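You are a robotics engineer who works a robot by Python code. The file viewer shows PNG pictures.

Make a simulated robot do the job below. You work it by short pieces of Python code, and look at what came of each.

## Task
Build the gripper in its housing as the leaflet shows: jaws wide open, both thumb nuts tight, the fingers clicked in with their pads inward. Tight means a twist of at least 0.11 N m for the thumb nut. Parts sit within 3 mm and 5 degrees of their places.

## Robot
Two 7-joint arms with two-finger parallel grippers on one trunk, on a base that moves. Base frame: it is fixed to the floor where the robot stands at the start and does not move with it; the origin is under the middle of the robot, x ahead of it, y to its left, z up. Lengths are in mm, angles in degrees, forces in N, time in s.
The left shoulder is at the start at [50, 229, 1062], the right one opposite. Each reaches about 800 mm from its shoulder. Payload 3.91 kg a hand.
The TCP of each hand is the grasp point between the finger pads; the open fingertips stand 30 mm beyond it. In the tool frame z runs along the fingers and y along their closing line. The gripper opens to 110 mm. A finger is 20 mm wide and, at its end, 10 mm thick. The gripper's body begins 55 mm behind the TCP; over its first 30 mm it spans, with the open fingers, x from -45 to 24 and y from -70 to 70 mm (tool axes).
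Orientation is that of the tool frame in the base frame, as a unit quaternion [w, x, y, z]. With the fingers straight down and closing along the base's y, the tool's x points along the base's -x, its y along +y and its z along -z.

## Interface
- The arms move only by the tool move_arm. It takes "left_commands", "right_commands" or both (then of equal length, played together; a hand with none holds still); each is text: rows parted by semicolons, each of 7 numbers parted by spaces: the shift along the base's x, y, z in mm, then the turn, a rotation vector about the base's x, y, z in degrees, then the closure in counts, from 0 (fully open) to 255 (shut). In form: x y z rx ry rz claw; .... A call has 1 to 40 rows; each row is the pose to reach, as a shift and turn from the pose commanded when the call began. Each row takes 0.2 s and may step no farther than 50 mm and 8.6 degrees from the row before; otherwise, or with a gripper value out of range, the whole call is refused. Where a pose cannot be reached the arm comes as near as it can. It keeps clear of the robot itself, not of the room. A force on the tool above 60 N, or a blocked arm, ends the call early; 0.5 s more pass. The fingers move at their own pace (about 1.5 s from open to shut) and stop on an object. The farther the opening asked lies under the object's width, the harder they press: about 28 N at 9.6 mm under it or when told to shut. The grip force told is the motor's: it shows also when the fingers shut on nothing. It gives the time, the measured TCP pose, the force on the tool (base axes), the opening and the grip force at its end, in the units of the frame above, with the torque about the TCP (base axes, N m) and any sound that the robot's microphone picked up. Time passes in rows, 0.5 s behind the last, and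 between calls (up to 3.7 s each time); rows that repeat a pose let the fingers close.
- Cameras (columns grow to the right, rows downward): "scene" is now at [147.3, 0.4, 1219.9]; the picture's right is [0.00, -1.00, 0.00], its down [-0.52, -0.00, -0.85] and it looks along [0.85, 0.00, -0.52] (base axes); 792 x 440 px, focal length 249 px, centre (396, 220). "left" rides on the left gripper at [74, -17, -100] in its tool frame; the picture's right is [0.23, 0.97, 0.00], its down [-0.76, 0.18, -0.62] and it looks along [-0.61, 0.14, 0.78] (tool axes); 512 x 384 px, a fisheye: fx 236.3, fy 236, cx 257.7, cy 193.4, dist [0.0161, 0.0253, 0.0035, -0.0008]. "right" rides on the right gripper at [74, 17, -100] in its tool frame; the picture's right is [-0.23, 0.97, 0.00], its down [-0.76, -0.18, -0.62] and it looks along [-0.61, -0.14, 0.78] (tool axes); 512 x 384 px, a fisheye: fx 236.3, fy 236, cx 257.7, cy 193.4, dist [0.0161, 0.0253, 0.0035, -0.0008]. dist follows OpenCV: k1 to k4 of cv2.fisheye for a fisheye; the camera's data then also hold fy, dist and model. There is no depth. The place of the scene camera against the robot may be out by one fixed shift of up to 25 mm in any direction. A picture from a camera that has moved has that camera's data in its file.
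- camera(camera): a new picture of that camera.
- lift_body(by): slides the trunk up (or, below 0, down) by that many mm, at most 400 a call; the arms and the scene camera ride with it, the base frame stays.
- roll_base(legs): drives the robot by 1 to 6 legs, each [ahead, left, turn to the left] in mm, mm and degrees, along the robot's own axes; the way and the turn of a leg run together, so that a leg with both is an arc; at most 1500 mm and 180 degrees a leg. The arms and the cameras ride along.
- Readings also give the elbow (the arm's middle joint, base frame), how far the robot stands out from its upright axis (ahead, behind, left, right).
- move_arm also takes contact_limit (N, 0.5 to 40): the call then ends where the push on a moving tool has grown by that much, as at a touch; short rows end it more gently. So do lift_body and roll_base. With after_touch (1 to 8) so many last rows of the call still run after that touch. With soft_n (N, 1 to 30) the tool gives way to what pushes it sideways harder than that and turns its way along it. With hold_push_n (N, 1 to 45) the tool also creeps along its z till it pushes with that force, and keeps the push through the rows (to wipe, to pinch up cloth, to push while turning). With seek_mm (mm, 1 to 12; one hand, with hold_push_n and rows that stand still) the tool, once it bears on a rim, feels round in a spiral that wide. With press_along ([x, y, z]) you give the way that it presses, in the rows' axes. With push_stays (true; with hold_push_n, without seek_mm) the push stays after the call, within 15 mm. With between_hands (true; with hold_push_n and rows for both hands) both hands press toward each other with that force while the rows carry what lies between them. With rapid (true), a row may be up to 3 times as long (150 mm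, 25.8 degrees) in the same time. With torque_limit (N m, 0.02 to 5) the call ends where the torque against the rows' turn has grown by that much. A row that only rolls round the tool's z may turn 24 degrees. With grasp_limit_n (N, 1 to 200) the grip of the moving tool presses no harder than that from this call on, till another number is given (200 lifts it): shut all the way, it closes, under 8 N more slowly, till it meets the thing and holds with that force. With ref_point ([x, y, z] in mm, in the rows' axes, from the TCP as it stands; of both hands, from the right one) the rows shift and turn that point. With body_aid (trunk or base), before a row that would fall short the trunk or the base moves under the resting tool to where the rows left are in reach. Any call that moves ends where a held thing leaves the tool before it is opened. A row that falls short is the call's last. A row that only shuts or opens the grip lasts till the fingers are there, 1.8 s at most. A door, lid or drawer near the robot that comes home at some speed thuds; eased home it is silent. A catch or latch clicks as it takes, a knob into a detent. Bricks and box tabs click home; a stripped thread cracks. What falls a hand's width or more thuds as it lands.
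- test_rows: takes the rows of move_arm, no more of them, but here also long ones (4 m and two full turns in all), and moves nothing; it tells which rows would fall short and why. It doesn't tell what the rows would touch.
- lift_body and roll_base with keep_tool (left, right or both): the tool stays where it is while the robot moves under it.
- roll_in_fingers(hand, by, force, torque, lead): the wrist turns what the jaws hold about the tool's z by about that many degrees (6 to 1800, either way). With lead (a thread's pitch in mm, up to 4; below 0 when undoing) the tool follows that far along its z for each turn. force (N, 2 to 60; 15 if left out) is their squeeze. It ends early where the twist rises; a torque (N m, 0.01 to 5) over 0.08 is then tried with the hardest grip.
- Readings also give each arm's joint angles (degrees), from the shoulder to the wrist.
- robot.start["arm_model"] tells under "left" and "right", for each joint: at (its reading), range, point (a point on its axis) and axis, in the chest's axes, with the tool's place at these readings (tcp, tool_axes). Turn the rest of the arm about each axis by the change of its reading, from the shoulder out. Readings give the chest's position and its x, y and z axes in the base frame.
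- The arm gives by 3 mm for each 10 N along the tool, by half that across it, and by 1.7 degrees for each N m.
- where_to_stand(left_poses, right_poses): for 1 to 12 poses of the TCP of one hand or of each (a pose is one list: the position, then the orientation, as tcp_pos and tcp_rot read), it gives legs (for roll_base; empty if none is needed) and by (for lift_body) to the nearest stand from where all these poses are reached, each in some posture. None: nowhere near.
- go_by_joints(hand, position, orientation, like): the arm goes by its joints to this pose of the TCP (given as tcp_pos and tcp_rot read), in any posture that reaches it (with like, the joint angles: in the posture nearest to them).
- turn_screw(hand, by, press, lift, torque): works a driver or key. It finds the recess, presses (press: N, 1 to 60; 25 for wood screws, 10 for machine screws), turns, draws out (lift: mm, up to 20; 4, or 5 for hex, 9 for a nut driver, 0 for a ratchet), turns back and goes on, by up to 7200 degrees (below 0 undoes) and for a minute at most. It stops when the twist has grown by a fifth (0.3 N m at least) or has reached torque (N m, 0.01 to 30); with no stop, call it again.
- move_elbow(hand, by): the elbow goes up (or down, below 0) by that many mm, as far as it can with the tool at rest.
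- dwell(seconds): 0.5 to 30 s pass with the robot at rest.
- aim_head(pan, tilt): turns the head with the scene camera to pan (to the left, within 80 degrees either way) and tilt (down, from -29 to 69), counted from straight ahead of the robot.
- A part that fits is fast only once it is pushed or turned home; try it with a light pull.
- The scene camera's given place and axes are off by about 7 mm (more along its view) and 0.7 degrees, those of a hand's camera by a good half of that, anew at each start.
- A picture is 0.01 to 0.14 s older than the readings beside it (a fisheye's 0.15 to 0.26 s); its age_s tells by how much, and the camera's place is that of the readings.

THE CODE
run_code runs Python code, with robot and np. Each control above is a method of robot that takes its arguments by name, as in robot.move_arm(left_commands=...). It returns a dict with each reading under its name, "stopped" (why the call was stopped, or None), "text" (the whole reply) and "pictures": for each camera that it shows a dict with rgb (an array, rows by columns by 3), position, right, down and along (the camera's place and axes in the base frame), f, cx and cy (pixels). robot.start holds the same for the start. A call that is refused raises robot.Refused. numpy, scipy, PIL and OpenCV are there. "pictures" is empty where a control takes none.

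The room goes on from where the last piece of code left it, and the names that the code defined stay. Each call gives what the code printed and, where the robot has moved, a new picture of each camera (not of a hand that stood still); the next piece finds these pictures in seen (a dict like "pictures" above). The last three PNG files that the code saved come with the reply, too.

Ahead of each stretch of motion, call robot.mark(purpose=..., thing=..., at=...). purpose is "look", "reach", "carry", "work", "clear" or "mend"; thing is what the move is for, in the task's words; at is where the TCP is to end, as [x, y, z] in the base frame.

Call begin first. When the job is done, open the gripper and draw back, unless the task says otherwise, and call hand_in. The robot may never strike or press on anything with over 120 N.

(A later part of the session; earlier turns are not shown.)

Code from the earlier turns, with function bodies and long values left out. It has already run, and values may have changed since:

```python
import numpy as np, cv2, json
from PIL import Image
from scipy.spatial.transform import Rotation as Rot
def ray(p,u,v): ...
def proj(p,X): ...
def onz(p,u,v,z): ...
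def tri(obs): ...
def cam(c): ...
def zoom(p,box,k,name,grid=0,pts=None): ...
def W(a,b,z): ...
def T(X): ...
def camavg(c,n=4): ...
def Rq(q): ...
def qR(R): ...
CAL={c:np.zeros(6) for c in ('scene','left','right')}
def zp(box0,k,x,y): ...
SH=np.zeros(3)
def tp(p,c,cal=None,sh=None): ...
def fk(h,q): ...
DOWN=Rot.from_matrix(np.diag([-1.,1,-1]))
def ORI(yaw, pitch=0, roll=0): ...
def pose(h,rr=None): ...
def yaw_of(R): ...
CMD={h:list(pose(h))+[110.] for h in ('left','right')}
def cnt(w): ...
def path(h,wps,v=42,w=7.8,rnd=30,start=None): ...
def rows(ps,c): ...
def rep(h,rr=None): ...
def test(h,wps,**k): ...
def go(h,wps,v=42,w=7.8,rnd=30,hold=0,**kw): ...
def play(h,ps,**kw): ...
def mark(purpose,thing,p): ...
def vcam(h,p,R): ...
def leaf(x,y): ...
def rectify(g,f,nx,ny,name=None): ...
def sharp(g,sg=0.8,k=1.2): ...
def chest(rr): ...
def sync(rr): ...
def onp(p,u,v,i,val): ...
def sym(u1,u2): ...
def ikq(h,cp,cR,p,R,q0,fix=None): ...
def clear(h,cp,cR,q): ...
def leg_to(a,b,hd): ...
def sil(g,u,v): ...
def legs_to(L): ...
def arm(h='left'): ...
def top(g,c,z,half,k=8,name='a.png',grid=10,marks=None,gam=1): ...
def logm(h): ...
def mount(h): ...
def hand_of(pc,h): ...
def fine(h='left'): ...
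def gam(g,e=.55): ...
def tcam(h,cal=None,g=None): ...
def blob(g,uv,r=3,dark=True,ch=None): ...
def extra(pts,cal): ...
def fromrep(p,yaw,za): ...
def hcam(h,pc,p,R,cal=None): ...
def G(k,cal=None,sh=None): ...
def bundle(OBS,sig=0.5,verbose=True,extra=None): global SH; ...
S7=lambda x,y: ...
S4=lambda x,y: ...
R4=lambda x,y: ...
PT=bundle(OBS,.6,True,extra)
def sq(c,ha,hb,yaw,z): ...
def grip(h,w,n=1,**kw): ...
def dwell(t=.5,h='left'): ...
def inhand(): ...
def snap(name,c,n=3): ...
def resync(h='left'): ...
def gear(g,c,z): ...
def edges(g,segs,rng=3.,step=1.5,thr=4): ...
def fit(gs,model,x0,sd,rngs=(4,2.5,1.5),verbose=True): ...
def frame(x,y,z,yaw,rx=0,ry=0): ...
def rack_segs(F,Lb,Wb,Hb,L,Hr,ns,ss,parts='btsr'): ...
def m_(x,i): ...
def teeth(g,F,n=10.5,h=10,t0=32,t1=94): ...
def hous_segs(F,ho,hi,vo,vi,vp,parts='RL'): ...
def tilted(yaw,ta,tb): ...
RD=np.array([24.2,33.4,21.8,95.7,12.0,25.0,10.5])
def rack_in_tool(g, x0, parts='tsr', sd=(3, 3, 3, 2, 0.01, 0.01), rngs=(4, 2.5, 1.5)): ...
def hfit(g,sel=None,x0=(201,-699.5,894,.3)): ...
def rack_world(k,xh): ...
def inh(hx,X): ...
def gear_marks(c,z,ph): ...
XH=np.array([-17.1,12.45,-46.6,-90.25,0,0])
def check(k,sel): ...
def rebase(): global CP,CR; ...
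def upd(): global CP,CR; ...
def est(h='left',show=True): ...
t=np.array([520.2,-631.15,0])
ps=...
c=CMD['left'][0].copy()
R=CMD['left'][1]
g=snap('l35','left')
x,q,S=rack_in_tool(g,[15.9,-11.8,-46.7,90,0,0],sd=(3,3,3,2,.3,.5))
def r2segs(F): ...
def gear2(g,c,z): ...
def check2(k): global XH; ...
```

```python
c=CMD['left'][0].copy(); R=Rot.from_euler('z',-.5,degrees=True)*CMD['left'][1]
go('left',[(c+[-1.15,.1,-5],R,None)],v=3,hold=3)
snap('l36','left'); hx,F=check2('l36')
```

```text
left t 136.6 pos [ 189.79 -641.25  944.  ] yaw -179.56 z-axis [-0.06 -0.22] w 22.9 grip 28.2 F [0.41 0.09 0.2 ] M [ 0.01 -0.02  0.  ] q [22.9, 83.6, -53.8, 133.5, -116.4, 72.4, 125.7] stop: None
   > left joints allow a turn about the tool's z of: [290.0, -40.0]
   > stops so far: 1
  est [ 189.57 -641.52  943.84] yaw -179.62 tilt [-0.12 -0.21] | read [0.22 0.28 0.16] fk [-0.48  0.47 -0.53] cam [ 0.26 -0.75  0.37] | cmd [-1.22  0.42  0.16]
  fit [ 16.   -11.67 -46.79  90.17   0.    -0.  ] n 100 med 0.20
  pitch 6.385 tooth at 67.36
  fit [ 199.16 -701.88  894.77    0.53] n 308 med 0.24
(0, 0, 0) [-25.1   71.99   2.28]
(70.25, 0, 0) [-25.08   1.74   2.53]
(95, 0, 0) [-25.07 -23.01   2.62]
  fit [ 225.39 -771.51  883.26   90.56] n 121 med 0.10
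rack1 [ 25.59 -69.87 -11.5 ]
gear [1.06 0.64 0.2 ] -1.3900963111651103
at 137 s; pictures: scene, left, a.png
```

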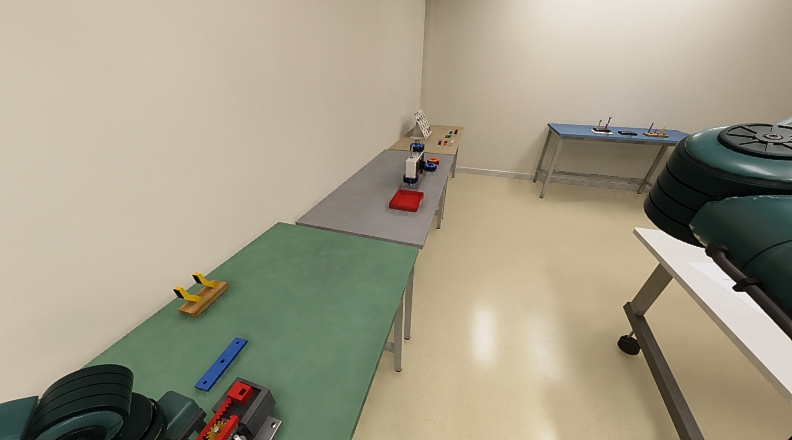

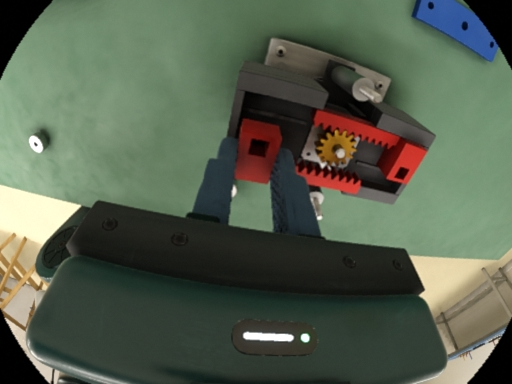

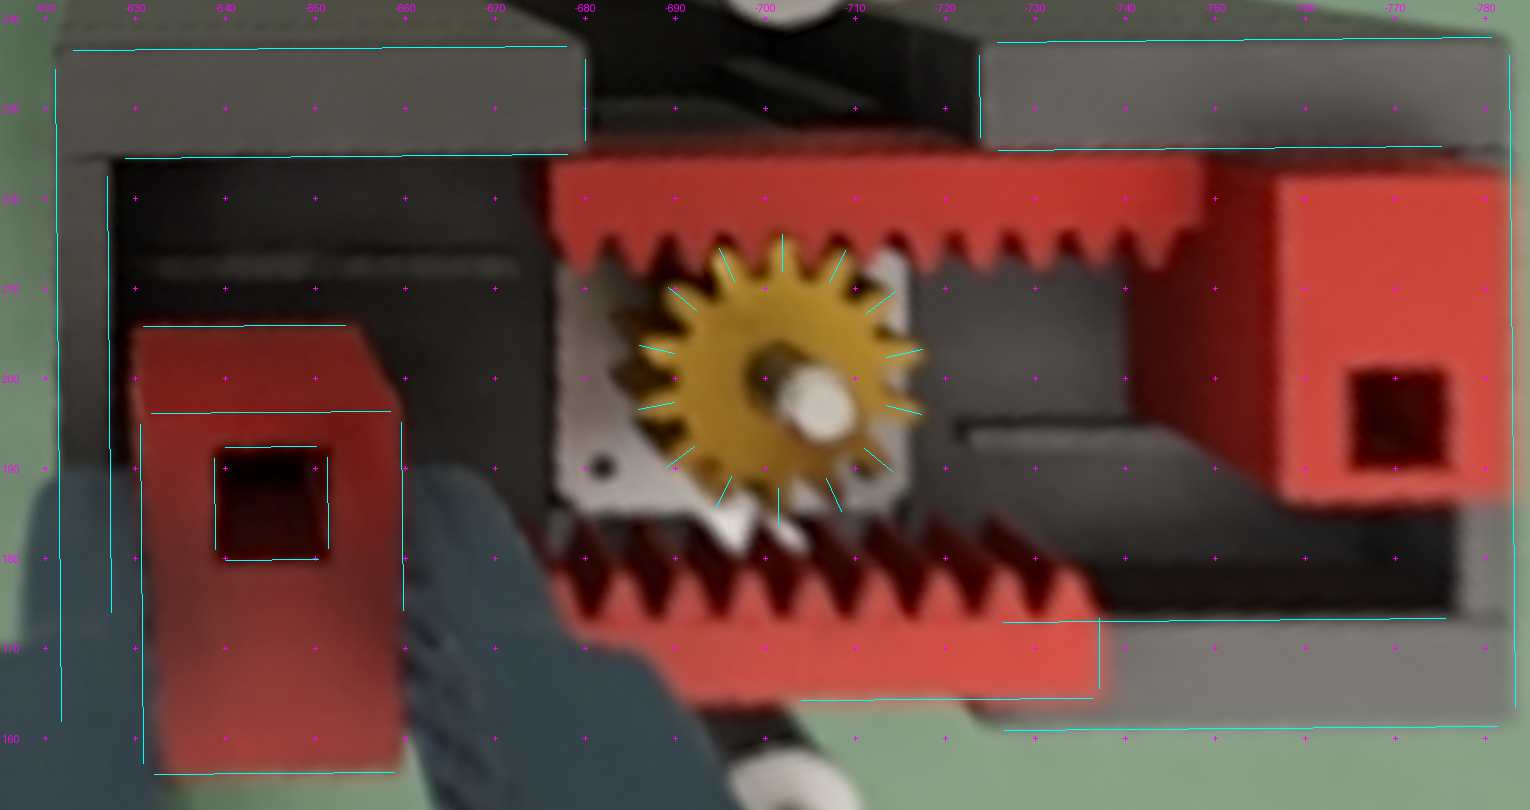

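```python
c=CMD['left'][0].copy(); R=CMD['left'][1]; d=np.array([-.1,-.8,0])
play('left',[(c+d+[0,0,-z],R,0) for z in (0.3,1,2,3,4,5,6.5,8,10,12,14,15.5,17)],contact_limit=3)
snap('l37','left'); hx,F=check2('l37')
```

```text
left t 139.3 pos [ 188.88 -641.73  932.4 ] yaw -179.70 z-axis [ 0.27 -0.32] w 22.9 grip 28.4 F [ 3.01 -1.23 -0.5 ] M [-0.02 -0.16  0.02] q [22.0, 82.2, -54.6, 132.6, -118.9, 72.1, 126.2] stop: stopped in row 11 (left hand): the force on the tool changed by as much as was asked; the commanded pose now lies on the row's line, as far along as the tool got
   > left joints allow a turn about the tool's z of: [300.0, -40.0]
   > stops so far: 1
   > stopped in row 11 (left hand): the force on the tool changed by as much as was asked; the commanded pose now lies on the row's line, as far along as the tool got
  est [ 188.99 -641.84  932.63] yaw -179.72 tilt [ 0.31 -0.33] | read [-0.11  0.1  -0.23] fk [-0.46  0.13  0.16] cam [ 0.56 -0.23  0.07] | cmd [-0.11  0.1  -0.23]
  fit [ 16.05 -11.61 -46.79  90.2    0.    -0.  ] n 106 med 0.19
  pitch 6.380 tooth at 67.34
  fit [ 199.13 -701.56  894.82    0.51] n 304 med 0.33
(0, 0, 0) [-25.37  71.22  -9.13]
(70.25, 0, 0) [-25.4    0.97  -8.72]
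(95, 0, 0) [-25.42 -23.78  -8.58]
  fit [ 225.3  -771.06  883.31   90.51] n 121 med 0.10
rack1 [ 25.55 -69.72 -11.51]
gear [1.06 0.79 0.2 ] -1.7994125744058898
at 139 s; pictures: scene, left, a.png
```

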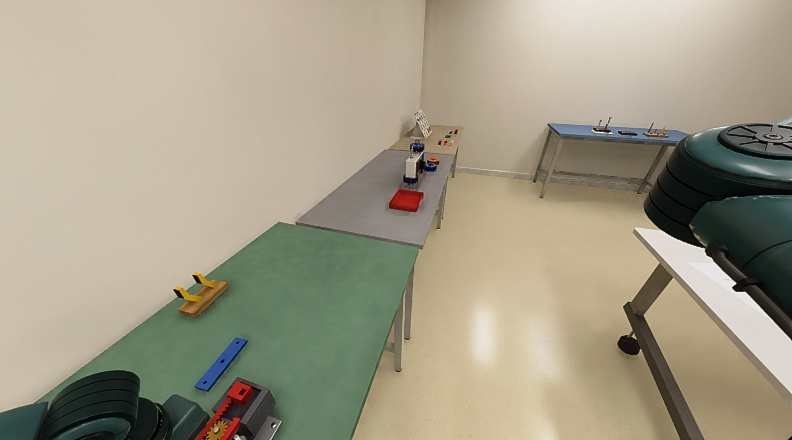

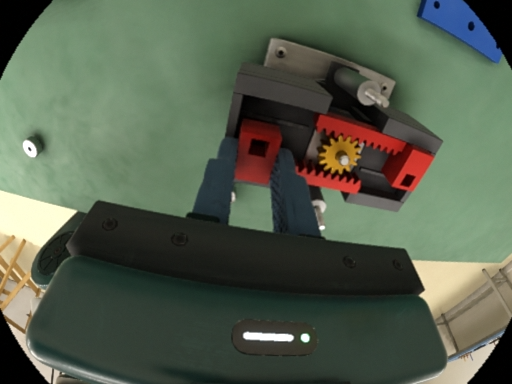

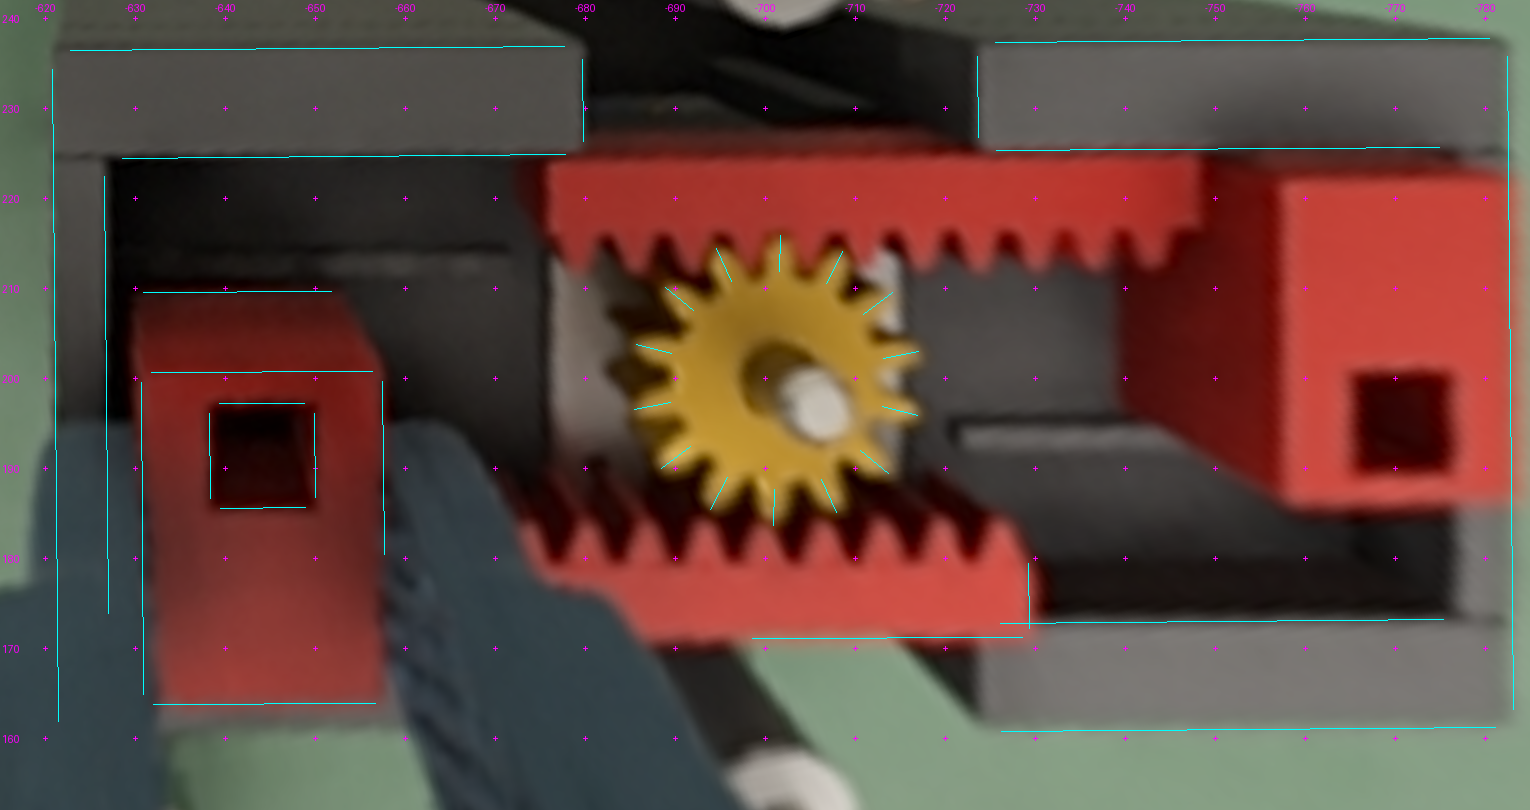

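```python
c=CMD['left'][0].copy(); R=CMD['left'][1]; d=np.array([.7,-.2,0])
play('left',[(c+d+[0,0,-z],R,0) for z in (0.3,1.2,2.2,3.2,4.2,5.2,6)],contact_limit=4.5)
snap('l38','left'); hx,F=check2('l38')
```

```text
left t 141.2 pos [ 189.28 -642.59  930.4 ] yaw -179.81 z-axis [ 0.08 -0.14] w 22.9 grip 28.3 F [-0.13 -0.39  0.2 ] M [-0.01 -0.01 -0.01] q [21.8, 81.8, -54.7, 132.0, -118.9, 71.8, 125.8] stop: stopped in row 7 (left hand): the force on the tool changed by as much as was asked; the commanded pose now lies on the row's line, as far along as the tool got
   > left joints allow a turn about the tool's z of: [300.0, -50.0]
   > stops so far: 1
   > stopped in row 7 (left hand): the force on the tool changed by as much as was asked; the commanded pose now lies on the row's line, as far along as the tool got
  est [ 189.01 -642.78  929.72] yaw -179.80 tilt [ 0.07 -0.21] | read [0.28 0.2  0.68] fk [-0.57  0.32 -0.04] cam [ 0.29 -0.52 -0.64] | cmd [0.28 0.2  0.68]
  fit [ 16.14 -11.6  -46.79  90.26  -0.    -0.  ] n 108 med 0.18
  pitch 6.360 tooth at 67.37
  fit [ 198.96 -702.23  895.14    0.44] n 301 med 0.28
(0, 0, 0) [-25.52  71.02 -12.28]
(70.25, 0, 0) [-25.51   0.77 -12.02]
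(95, 0, 0) [-25.5  -23.98 -11.93]
  fit [ 225.01 -771.68  883.62   90.46] n 121 med 0.11
rack1 [ 25.51 -69.65 -11.51]
gear [1.06 0.79 0.2 ] -1.8440818876870178
at 141 s; pictures: scene, left, a.png
```

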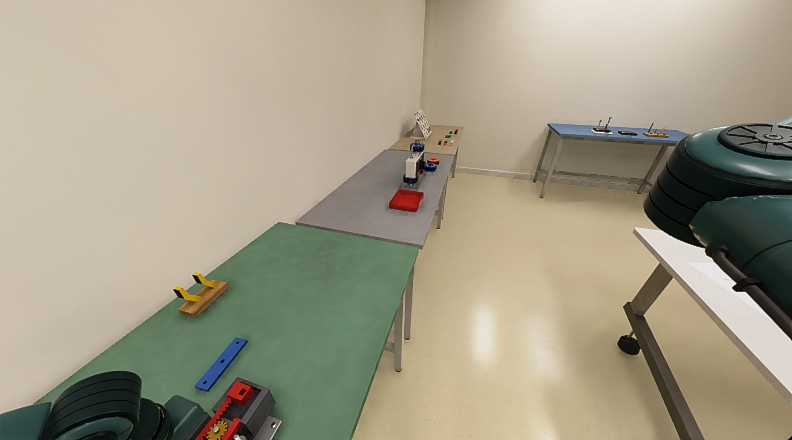

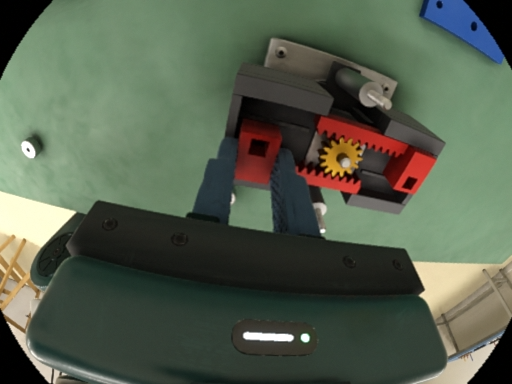

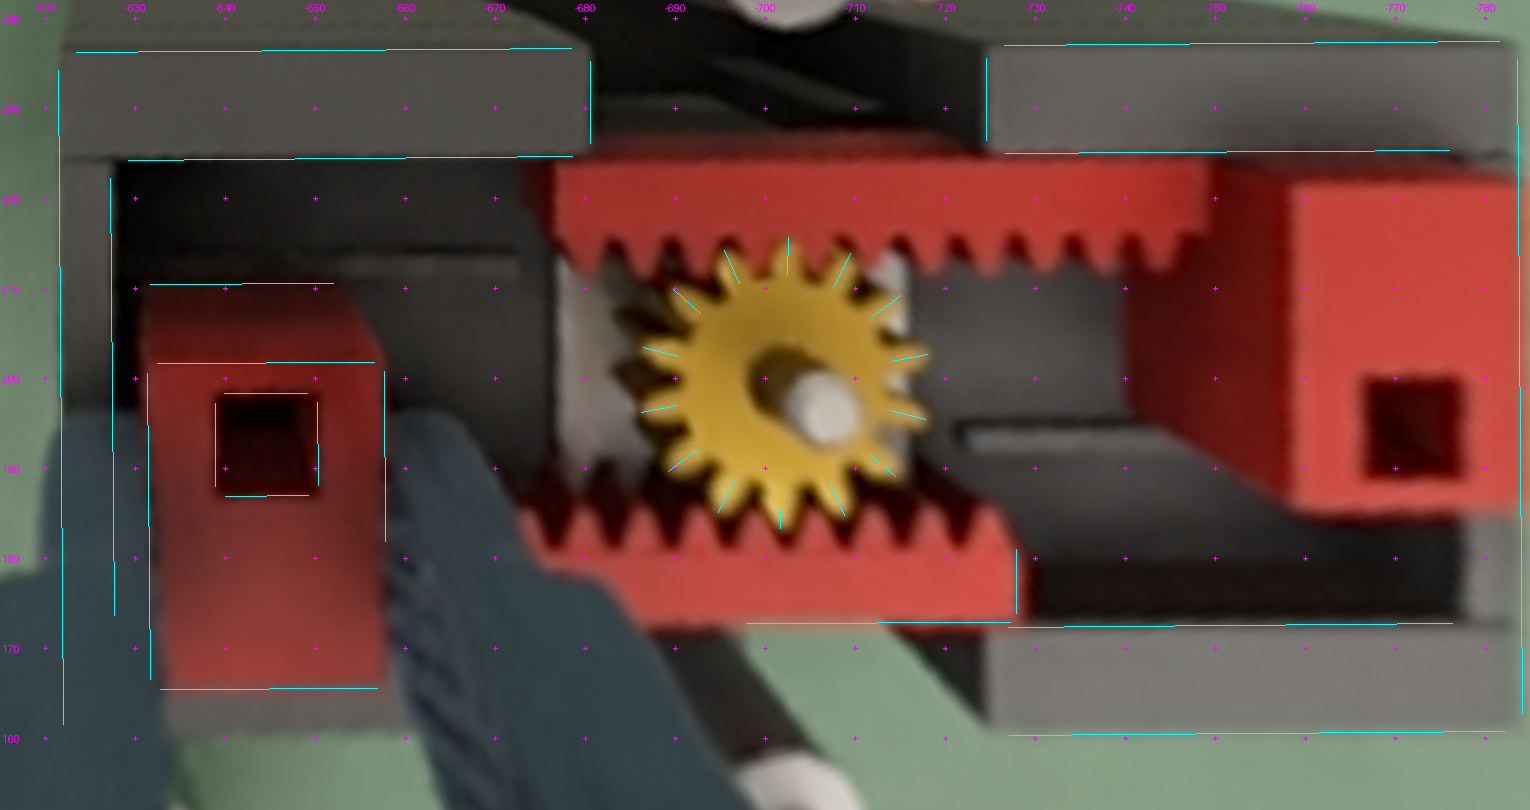

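```python
resync(); CMD['left'][1]=tilted(180.2,.05,-.18); c=CMD['left'][0].copy(); R=CMD['left'][1]
mark('clear','jaw',c+[0,0,60])
play('left',[(c+[0,0,.4],R,36)]*2)
go('left',[(c+[0,0,50],None,40),([225,-690,995],ORI(160),52)],v=28,rnd=18,hold=1)
g=snap('l39','left'); hx,S=hfit(g,None,(199,-701.5,894,.3))
top(g,(200,-701),894,(45,85),8,gam=.8,name='b.png')
for k in ('l25','l35'):
    g=G(k); print(k,[onz(g,*blob(g,proj(g,[PT[n][0],PT[n][1],823]),4,ch=2),823) for n in ('covL','covC','covR')])
mark('reach','cover',[351,-820,851])
go('left',[([351,-820,975],ORI(94.7),54),([351,-820,885],None,None)],v=36,hold=3); arm()
g=snap('l40','left'); top(g,(351,-820),823,(40,75),10);
```

```text
left t 142.0 pos [ 190.22 -642.24  928.3 ] yaw -179.81 z-axis [ 0.08 -0.14] w 36.0 grip 0.1 F [-0.35 -0.37 -1.  ] M [-0.01  0.01  0.  ] q [21.9, 81.6, -54.7, 131.8, -118.8, 71.9, 125.7] stop: None
   > left joints allow a turn about the tool's z of: [300.0, -50.0]
   > stops so far: 1
left t 143.9 pos [ 225.77 -689.9   995.2 ] yaw 159.83 z-axis [-0.21  0.1 ] w 51.0 grip 0.1 F [-1.23  0.31 -0.3 ] M [-0.02 -0.03  0.05] q [31.9, 80.4, -46.5, 125.8, -104.8, 83.3, 96.2] stop: None
   > left joints allow a turn about the tool's z of: [270.0, -70.0]
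   > stops so far: 1
  est [ 225.48 -689.76  995.23] yaw 159.86 tilt [-0.23  0.03] | read [ 0.29 -0.14 -0.03] fk [-0.53 -0.26 -0.15] cam [0.24 0.4  0.18] | cmd [-0.48 -0.24 -0.23]
  fit [ 198.95 -701.16  894.16    0.12] n 370 med 0.23
l25 [array([ 344.  , -772.52,  823.  ]), array([ 347.24, -821.21,  823.  ]), array([ 350.65, -870.01,  823.  ])]
l35 [array([ 346.52, -773.13,  823.  ]), array([ 349.91, -821.67,  823.  ]), array([ 353.63, -870.09,  823.  ])]
left t 147.2 pos [ 350.88 -816.8   883.1 ] yaw 94.38 z-axis [0.24 0.27] w 53.9 grip 0.1 F [-0.14  0.33  0.2 ] M [-0.01 -0.    0.04] q [43.8, 53.2, -53.5, 71.2, -113.7, 79.3, -0.3] stop: None
   > left joints allow a turn about the tool's z of: [170.0, -190.0]
   > stops so far: 1
forearm-leaflet, elbow (np.float64(152.86723458264748), array([ 306.64, -528.68, 1138.34])) chest [-197.18 -472.29 1273.4 ]
  est [ 350.44 -817.75  884.  ] yaw 94.45 tilt [0.17 0.26] | read [ 0.43  0.96 -0.9 ] fk [-0.74 -0.64 -0.37] cam [ 0.3  -0.32  1.27] | cmd [ 0.56 -2.25  1.  ]
at 147 s; pictures: scene, left, b.png, a.png
```

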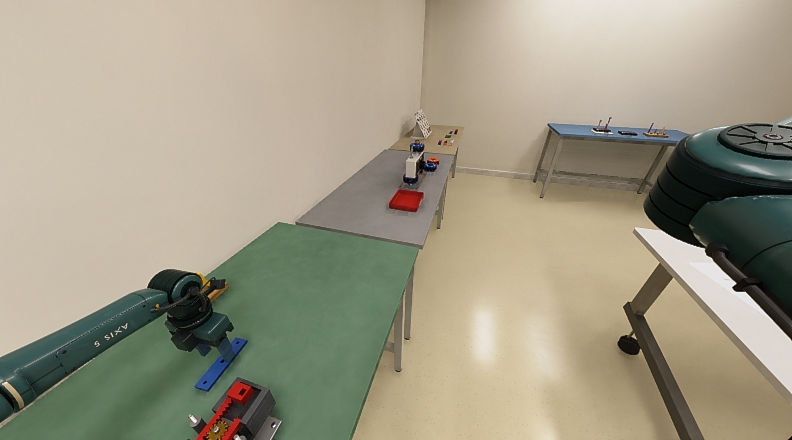

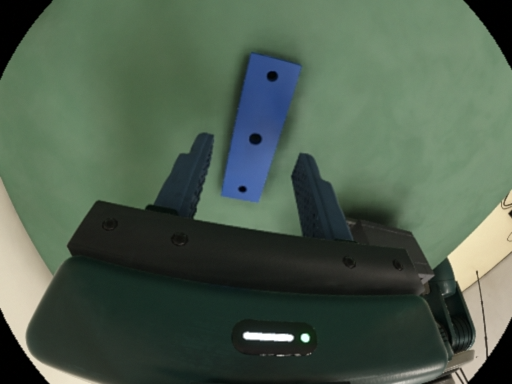

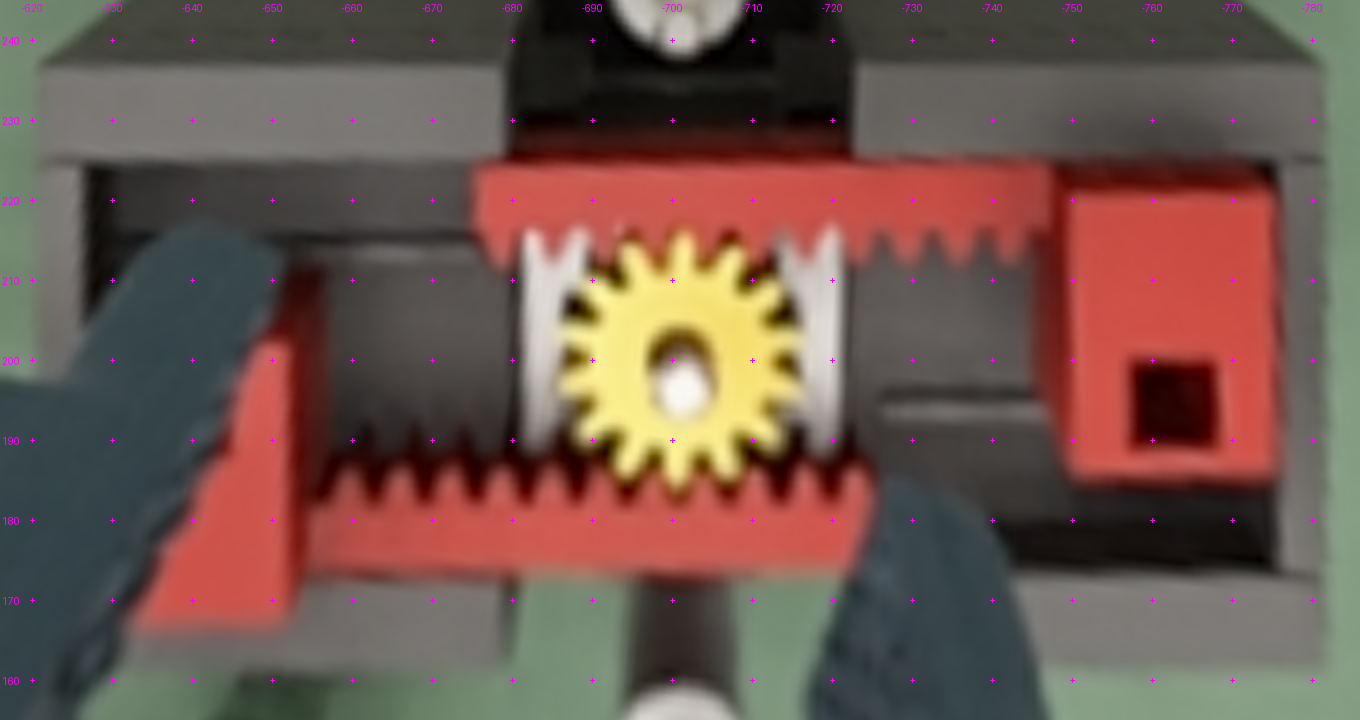

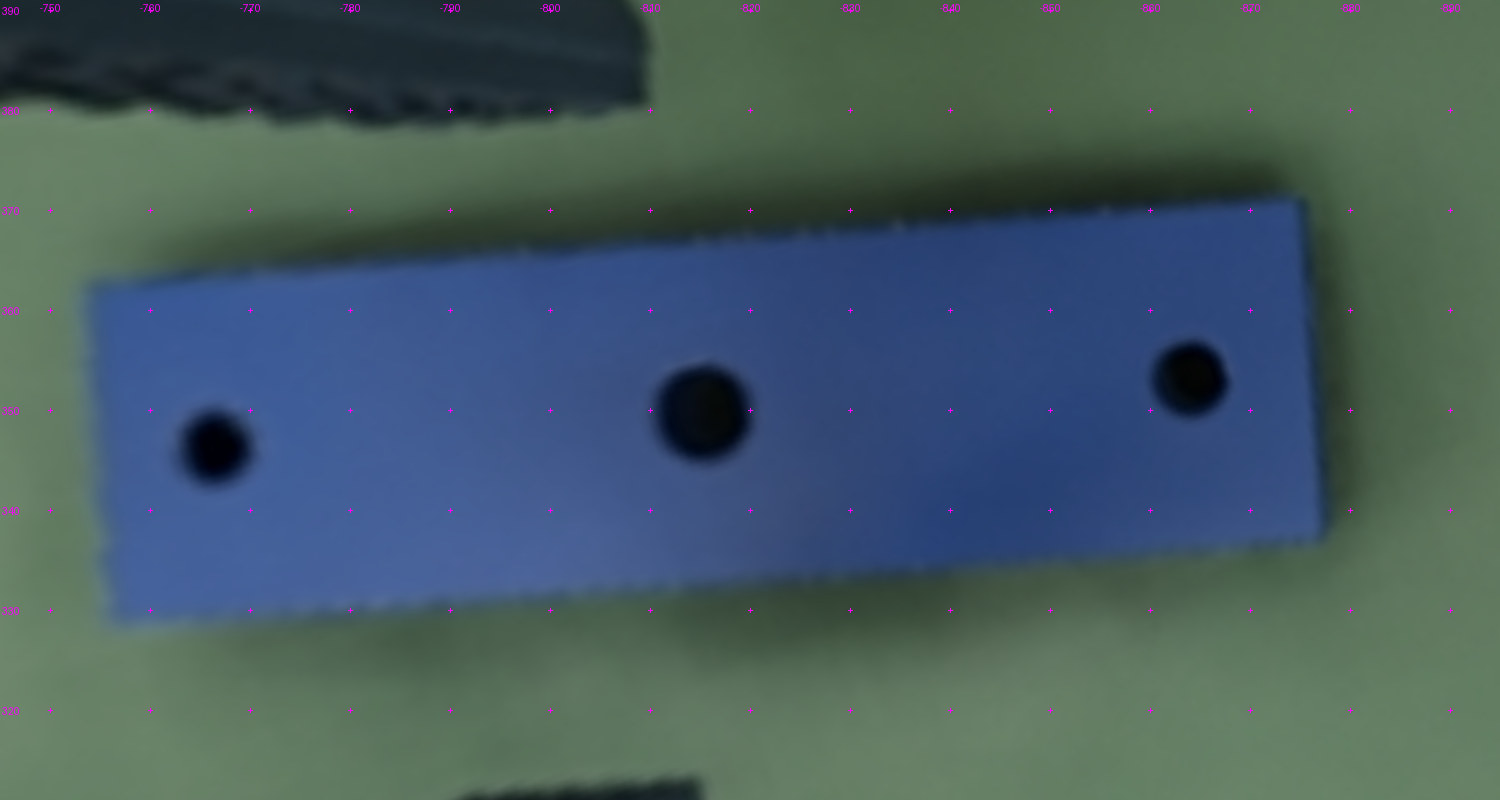

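```python
t0=tcam('left',np.zeros(6)); M0=np.stack([t0[k] for k in ('right','down','along')],1)
CAL['left']=CAL['left']+np.concatenate([M0.T@[2.0,-.4,-4.5],np.zeros(3)]); SH=SH+[0,0,4.5]; print(tcam('left')['position'])
for k,sel in (('l18',None),('l23',list(range(8))),('l32',[0,1,2,3,4,5]+list(range(8,16))),('l35',[0,1,3,4,5,6,11,12,13,14,15]),('l39',None)):
    print(k,end=''); hfit(G(k),sel,(201,-701,898.5,.3))
def holes(g,pts,z,r_=4.5):
    return np.array([onz(g,*blob(g,proj(g,[p[0],p[1],z]),(r_+2)*g['f']/np.linalg.norm(g['position']-[p[0],p[1],z]),ch=2),z) for p in pts])
for k in ('l25','l35','l40'):
    m=holes(G(k),[(347,-771),(350.3,-819),(353.7,-867)],830); print(k,m.mean(0),np.linalg.norm(m[0]-m[2]),np.degrees(np.arctan2(*(m[0]-m[2])[[1,0]])))
t=m.mean(0)*[1,1,0]; yw=np.degrees(np.arctan2(*(m[0]-m[2])[[1,0]]))
resync(); CMD['left'][1]=tilted(94.5,.1,.2); R=ORI(yw+.1)
ps=path('left',[(t+[0,0,866],R,50),(t+[0,0,854],R,48)],v=5,rnd=3)[:-1]+[(t+[0,0,z],R,48) for z in (853.5,852,850.8,849.6,848.5,847.5)]
play('left',ps,contact_limit=2.5)
g=snap('l41','left'); q=hcam('left',g,np.zeros(3),DOWN); top(q,(0,0),-20,(70,40),8);
```

```text
[  74.14  -15.81 -105.4 ]
l18  fit [ 201.54 -700.39  899.01    0.25] n 430 med 0.16
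l23  fit [ 202.17 -701.21  898.59    0.4 ] n 223 med 0.21
l32  fit [ 200.88 -699.27  897.23    0.17] n 339 med 0.13
l35  fit [ 200.7  -701.45  898.22    0.41] n 307 med 0.29
l39  fit [ 200.98 -701.47  898.64    0.12] n 373 med 0.24
l25 [ 350.65 -818.27  830.  ] 96.33386694922406 93.9186960561459
l35 [ 351.13 -819.01  830.  ] 96.16077854767 94.1620992612308
l40 [ 350.56 -818.58  830.  ] 96.24393139801454 94.08046445961668
left t 150.4 pos [ 352.06 -818.28  849.9 ] yaw 94.12 z-axis [-0.24 -0.27] w 48.0 grip 0.2 F [0.69 0.15 0.4 ] M [ 0.02  0.01 -0.01] q [42.2, 50.5, -54.3, 66.0, -114.3, 74.8, -2.9] stop: stopped in row 14 (left hand): the force on the tool changed by as much as was asked; the commanded pose now lies on the row's line, as far along as the tool got
   > left joints allow a turn about the tool's z of: [170.0, -180.0]
   > stops so far: 1
   > stopped in row 14 (left hand): the force on the tool changed by as much as was asked; the commanded pose now lies on the row's line, as far along as the tool got
  est [ 351.21 -819.14  850.42] yaw 94.10 tilt [-0.17 -0.29] | read [ 0.85  0.86 -0.52] fk [-0.55  0.05  0.13] cam [-0.3  -0.91  0.39] | cmd [ 0.85  0.86 -0.52]
at 150 s; pictures: scene, left, a.png
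```

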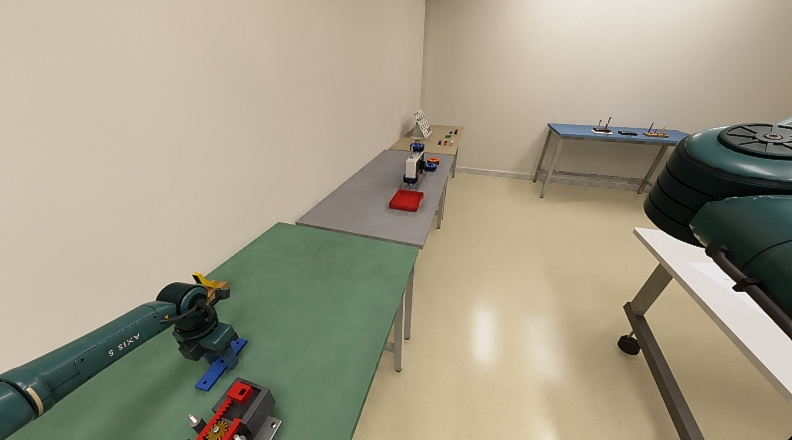

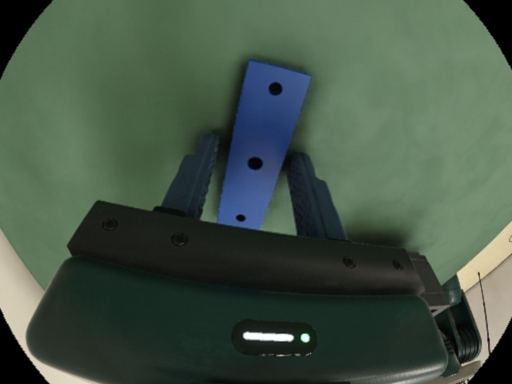

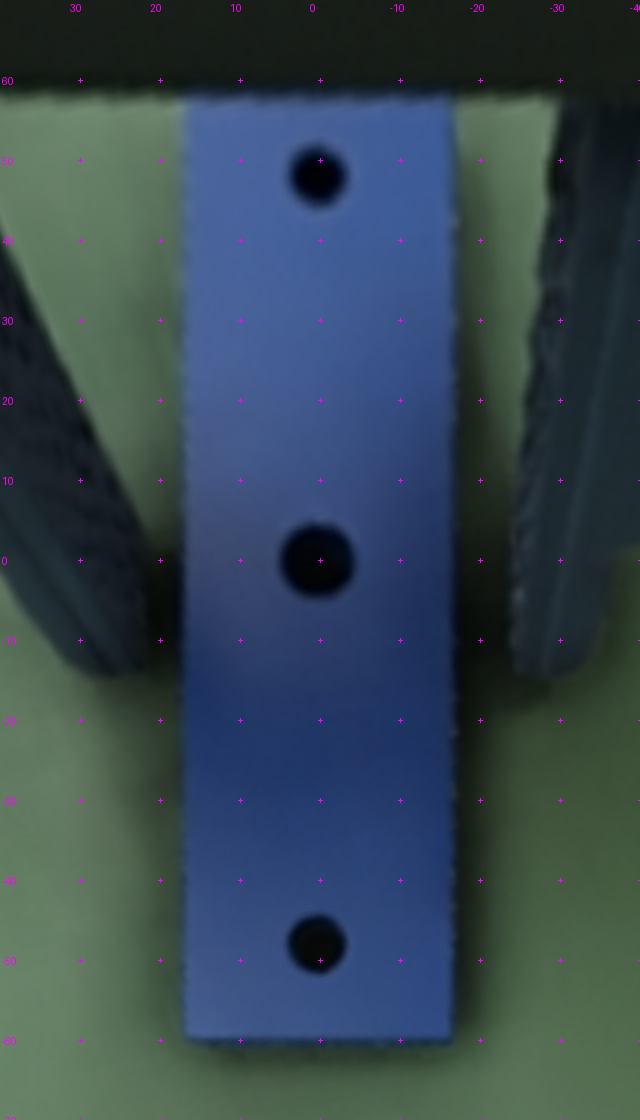

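```python
resync(); CMD['left'][1]=tilted(94.1,-.17,-.27); c=CMD['left'][0].copy(); R=CMD['left'][1]
play('left',[(c+[0,0,.4],R,0)]*3)
mark('carry','cover',[201,-701,930])
go('left',[(c+[0,0,125],None,None),([201,-701,1005],ORI(180.3),None),([201,-701,961],None,None)],v=22,w=7,rnd=28,hold=4); arm()
def checkc(k):
    g=G(k); q=hcam('left',g,np.zeros(3),DOWN)
    def m(x,i):
        F=frame(*x); return [(F(-58,s_*16.9,0),F(-18,s_*16.9,0)) for s_ in (-1,1)]+[(F(-60,-15,0),F(-60,15,0))]+[(F(u+r_*np.cos(t),r_*np.sin(t),0),F(u+r_*np.cos(t+.5),r_*np.sin(t+.5),0)) for u,r_ in ((-48,3.6),(0,4.7),(48,3.6)) for t in np.arange(0,6.2,.52)]
    xc=fit([q],m,[0,.2,-20.3,0,0,0],[2,2,1,1,.01,1],(2,1.2))
    hx,S=hfit(g,[3,4,6,7,11,12,14,15,0,1,8,9],(201,-701,898.5,.3)); F=rack_world(k,xc)
    for u in (-48,0,48): print(u,inh(hx,F(u,0,0)))
    top(g,(200,-701),hx[2],(75,90),7,gam=.8,marks=S); return hx,F
snap('l42','left'); hx,F=checkc('l42')
```

```text
left t 151.7 pos [ 352.15 -818.33  851.1 ] yaw 94.12 z-axis [-0.24 -0.27] w 33.4 grip 28.2 F [-0.05 -0.08 -0.6 ] M [-0.01 -0.    0.  ] q [42.3, 50.5, -54.2, 66.0, -114.3, 74.9, -2.9] stop: None
   > left joints allow a turn about the tool's z of: [170.0, -180.0]
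   > stops so far: 1
left t 156.7 pos [ 202.13 -701.66  959.5 ] yaw -179.81 z-axis [0.03 0.11] w 33.4 grip 27.9 F [ 0.23 -0.38 -1.3 ] M [0.01 0.01 0.  ] q [28.1, 72.1, -46.8, 124.0, -112.8, 85.0, 119.9] stop: None
   > left joints allow a turn about the tool's z of: [290.0, -50.0]
   > stops so far: 1
forearm-leaflet, elbow (np.float64(141.85490646058298), array([ 333.28, -434.92, 1183.56])) chest [-197.09 -472.34 1273.4 ]
  est [ 201.85 -702.14  959.58] yaw -179.80 tilt [0.02 0.08] | read [ 0.28  0.48 -0.08] fk [-0.41 -0.44 -0.29] cam [ 0.13 -0.04  0.37] | cmd [-0.85  1.14  1.42]
  fit [  0.17  -0.33 -19.77  -0.08  -0.     0.18] n 129 med 0.14
  fit [ 200.75 -700.49  899.15    0.28] n 357 med 0.34
-48 [48.93 -1.43 40.82]
0 [ 0.93 -1.3  40.65]
48 [-47.07  -1.16  40.49]
at 157 s; pictures: scene, left, a.png
```

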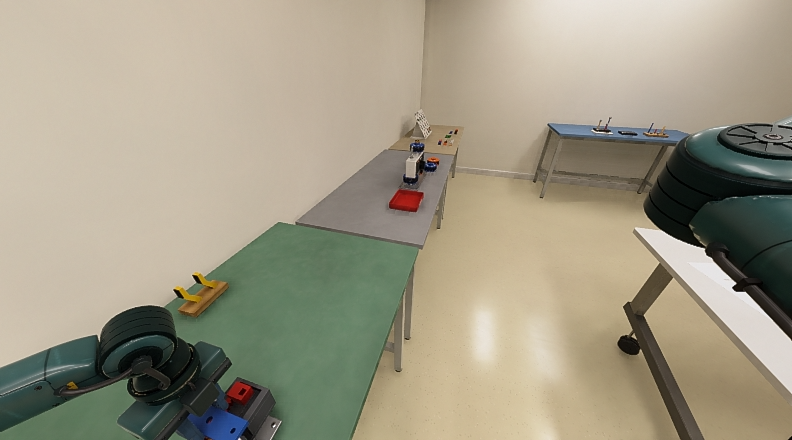

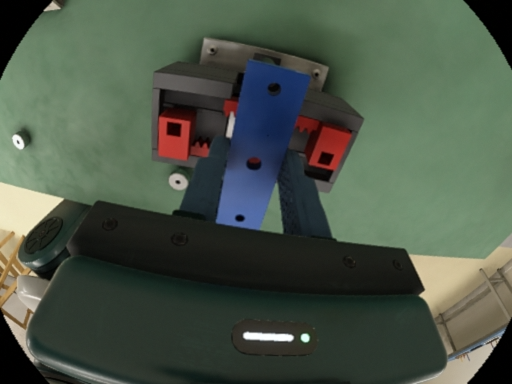

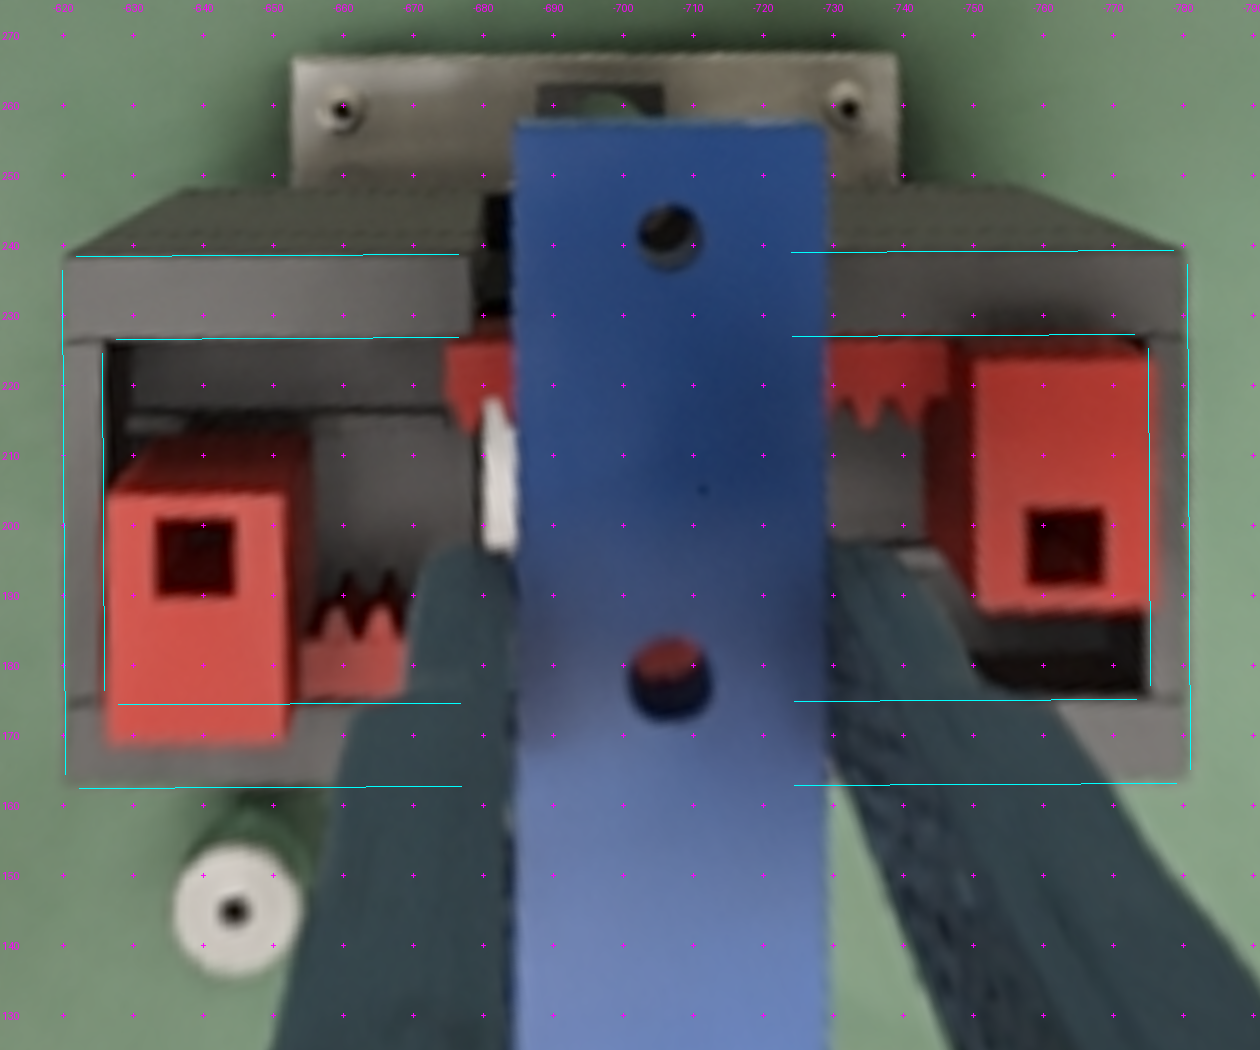

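```python
c=CMD['left'][0].copy(); R=Rot.from_euler('z',.12,degrees=True)*CMD['left'][1]
go('left',[(c+[-.7,1.0,-5],R,None)],v=3,hold=3)
snap('l43','left'); hx,F=checkc('l43')
d=-inh(hx,F(0,0,-8))*[1,1,0]; print(d)
if np.linalg.norm(d)<1.5:
    c=CMD['left'][0].copy()
    play('left',[(c+d+[0,0,-z],R,0) for z in (.3,1,2,3,4,5.5,7,9,11,13,15,17,19,21,23,25,26.5,28,29.5,31)],contact_limit=5)
    snap('l44','left'); hx,F=checkc('l44')
```

```text
left t 158.2 pos [ 200.51 -701.22  955.4 ] yaw -179.34 z-axis [-0.14 -0.08] w 33.4 grip 27.8 F [-0.72 -0.01 -0.4 ] M [0.02 0.03 0.01] q [27.5, 72.1, -47.1, 124.1, -113.4, 84.4, 120.6] stop: None
   > left joints allow a turn about the tool's z of: [290.0, -50.0]
   > stops so far: 1
  est [ 200.2  -701.23  955.37] yaw -179.32 tilt [-0.08 -0.01] | read [0.31 0.01 0.03] fk [-0.07  0.55 -0.18] cam [-0.25 -0.56  0.14] | cmd [0.1  1.23 0.63]
  fit [  0.13  -0.32 -19.72  -0.07  -0.     0.19] n 135 med 0.16
  fit [ 200.58 -701.08  899.04    0.25] n 349 med 0.32
-48 [47.45  0.46 36.69]
0 [-0.54  0.17 36.6 ]
48 [-48.54  -0.13  36.51]
[ 0.53 -0.17 -0.  ]
left t 161.8 pos [ 200.86 -701.79  936.  ] yaw -179.34 z-axis [-0.03 -0.11] w 33.4 grip 27.7 F [0.88 0.26 0.1 ] M [-0.01 -0.    0.02] q [25.9, 70.8, -48.4, 122.1, -115.9, 82.3, 120.0] stop: stopped in row 15 (left hand): the force on the tool changed by as much as was asked; the commanded pose now lies on the row's line, as far along as the tool got
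   > left joints allow a turn about the tool's z of: [290.0, -50.0]
   > stops so far: 1
   > stopped in row 15 (left hand): the force on the tool changed by as much as was asked; the commanded pose now lies on the row's line, as far along as the tool got
  est [ 200.83 -701.67  935.54] yaw -179.37 tilt [-0.03  0.02] | read [ 0.02 -0.13  0.46] fk [-0.17  0.51 -0.05] cam [ 0.15 -0.39 -0.41] | cmd [ 0.02 -0.13  0.46]
  fit [  0.08  -0.33 -19.73  -0.07  -0.     0.17] n 127 med 0.17
  fit [ 200.44 -701.23  898.85    0.24] n 332 med 0.33
-48 [48.3   0.16 17.08]
0 [ 0.3  -0.1  16.96]
48 [-47.7   -0.37  16.83]
at 162 s; pictures: scene, left, a.png
```

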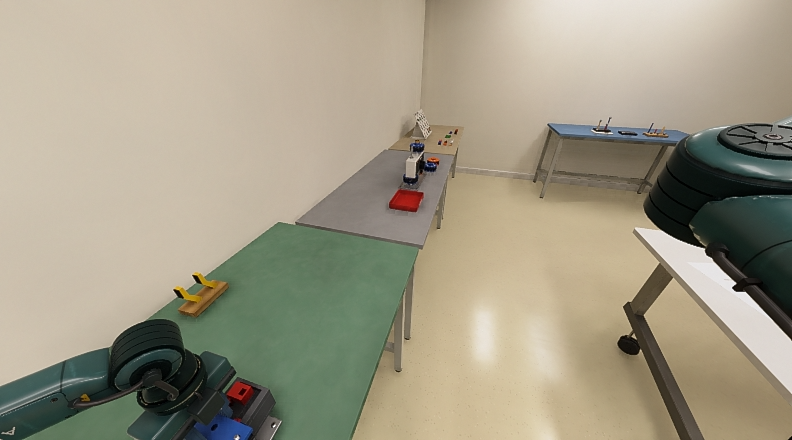

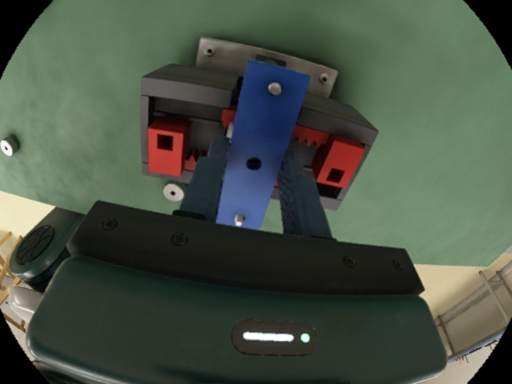

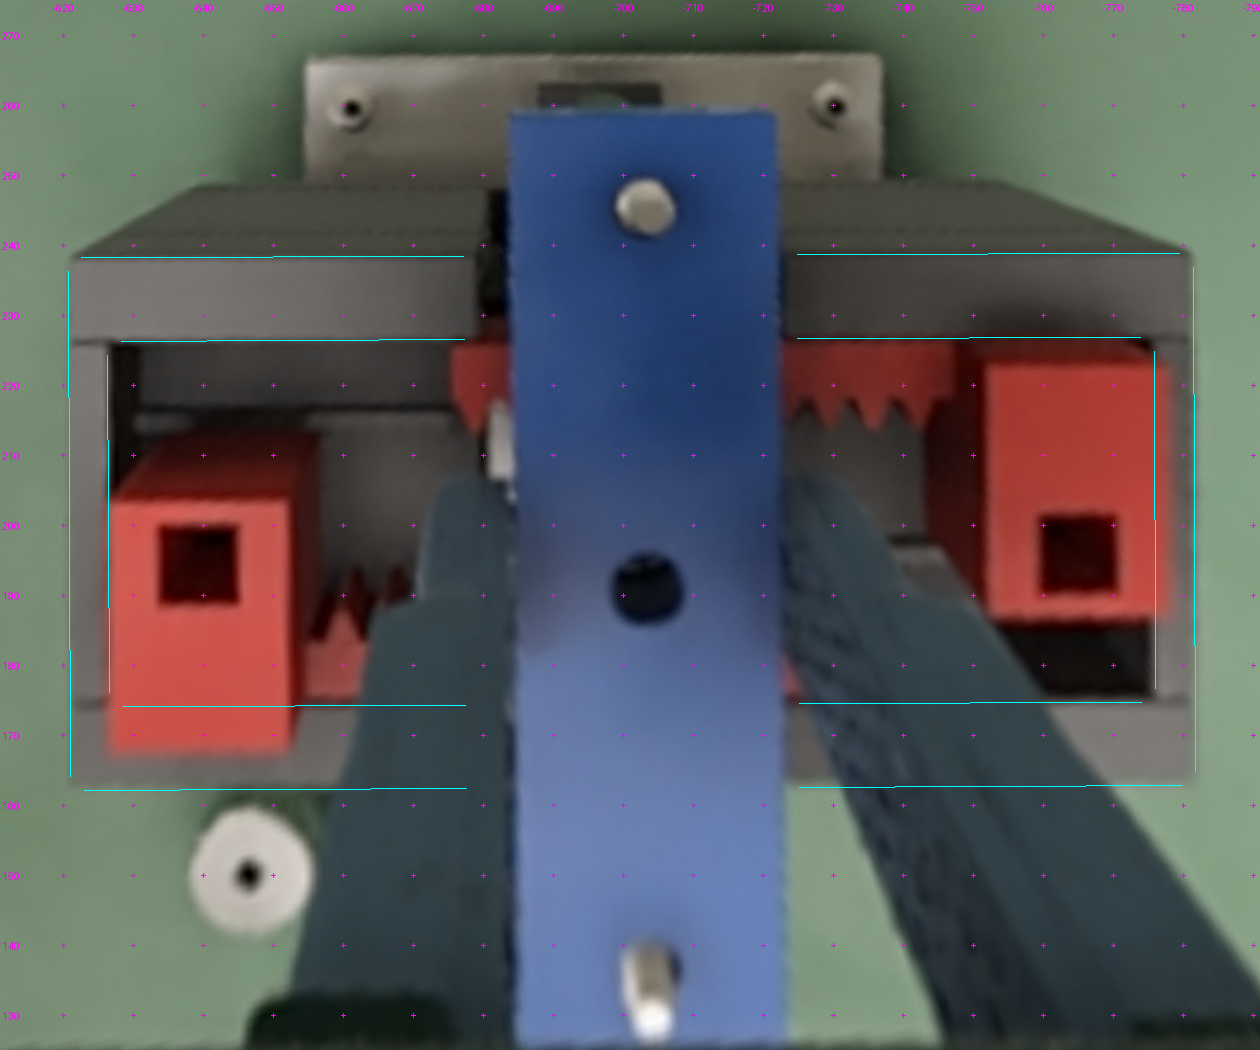

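```python
def hcamH(k,sel):
    g=G(k); hx,_=hfit(g,sel,(201,-701,898.5,.3)); Rz=Rot.from_euler('z',-hx[3],degrees=True)
    q=dict(g); q['position']=inh(hx,g['position'])
    for n in ('right','down','along'): q[n]=Rz.apply(g[n])
    return q
A_=[0,2,3,5]+list(range(8,16)); B_=[0,1,3,4,5,6,11,12,13,14,15]
HC={k:hcamH(k,s_) for k,s_ in (('l18',None),('l30',A_),('l31',A_),('l35',B_),('l38',B_),('l39',None),('l44',[3,4,6,11,12,14,15,0,8]))}
ims=[top(q,(0,0),7.5,12,20,None,grid=2) for q in HC.values()]
W_=Image.new('RGB',(480*4,960))
for i,im in enumerate(ims): W_.paste(im,(480*(i%4),480*(i//4)))
W_.save('a.png'); print([q['position'] for q in HC.values()])
```

```text
fit [ 201.54 -700.39  899.01    0.25] n 430 med 0.16
  fit [ 200.24 -699.27  898.22    0.13] n 284 med 0.12
  fit [ 201.33 -700.    898.      0.17] n 281 med 0.14
  fit [ 200.7  -701.45  898.22    0.41] n 307 med 0.29
  fit [ 200.94 -701.81  899.63    0.44] n 302 med 0.28
  fit [ 200.98 -701.47  898.64    0.12] n 373 med 0.24
  fit [ 200.41 -701.24  898.9     0.22] n 303 med 0.31
[array([ 16.15, -74.16, 187.93]), array([ 80.49, -45.08, 136.53]), array([ 80.44, -42.49, 136.51]), array([ 64.29,  75.85, 155.21]), array([ 62.6 ,  74.99, 135.52]), array([ 99.97,   0.76, 201.69]), array([ 74.5 ,  15.87, 142.02])]
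at 162 s; pictures: a.png
```

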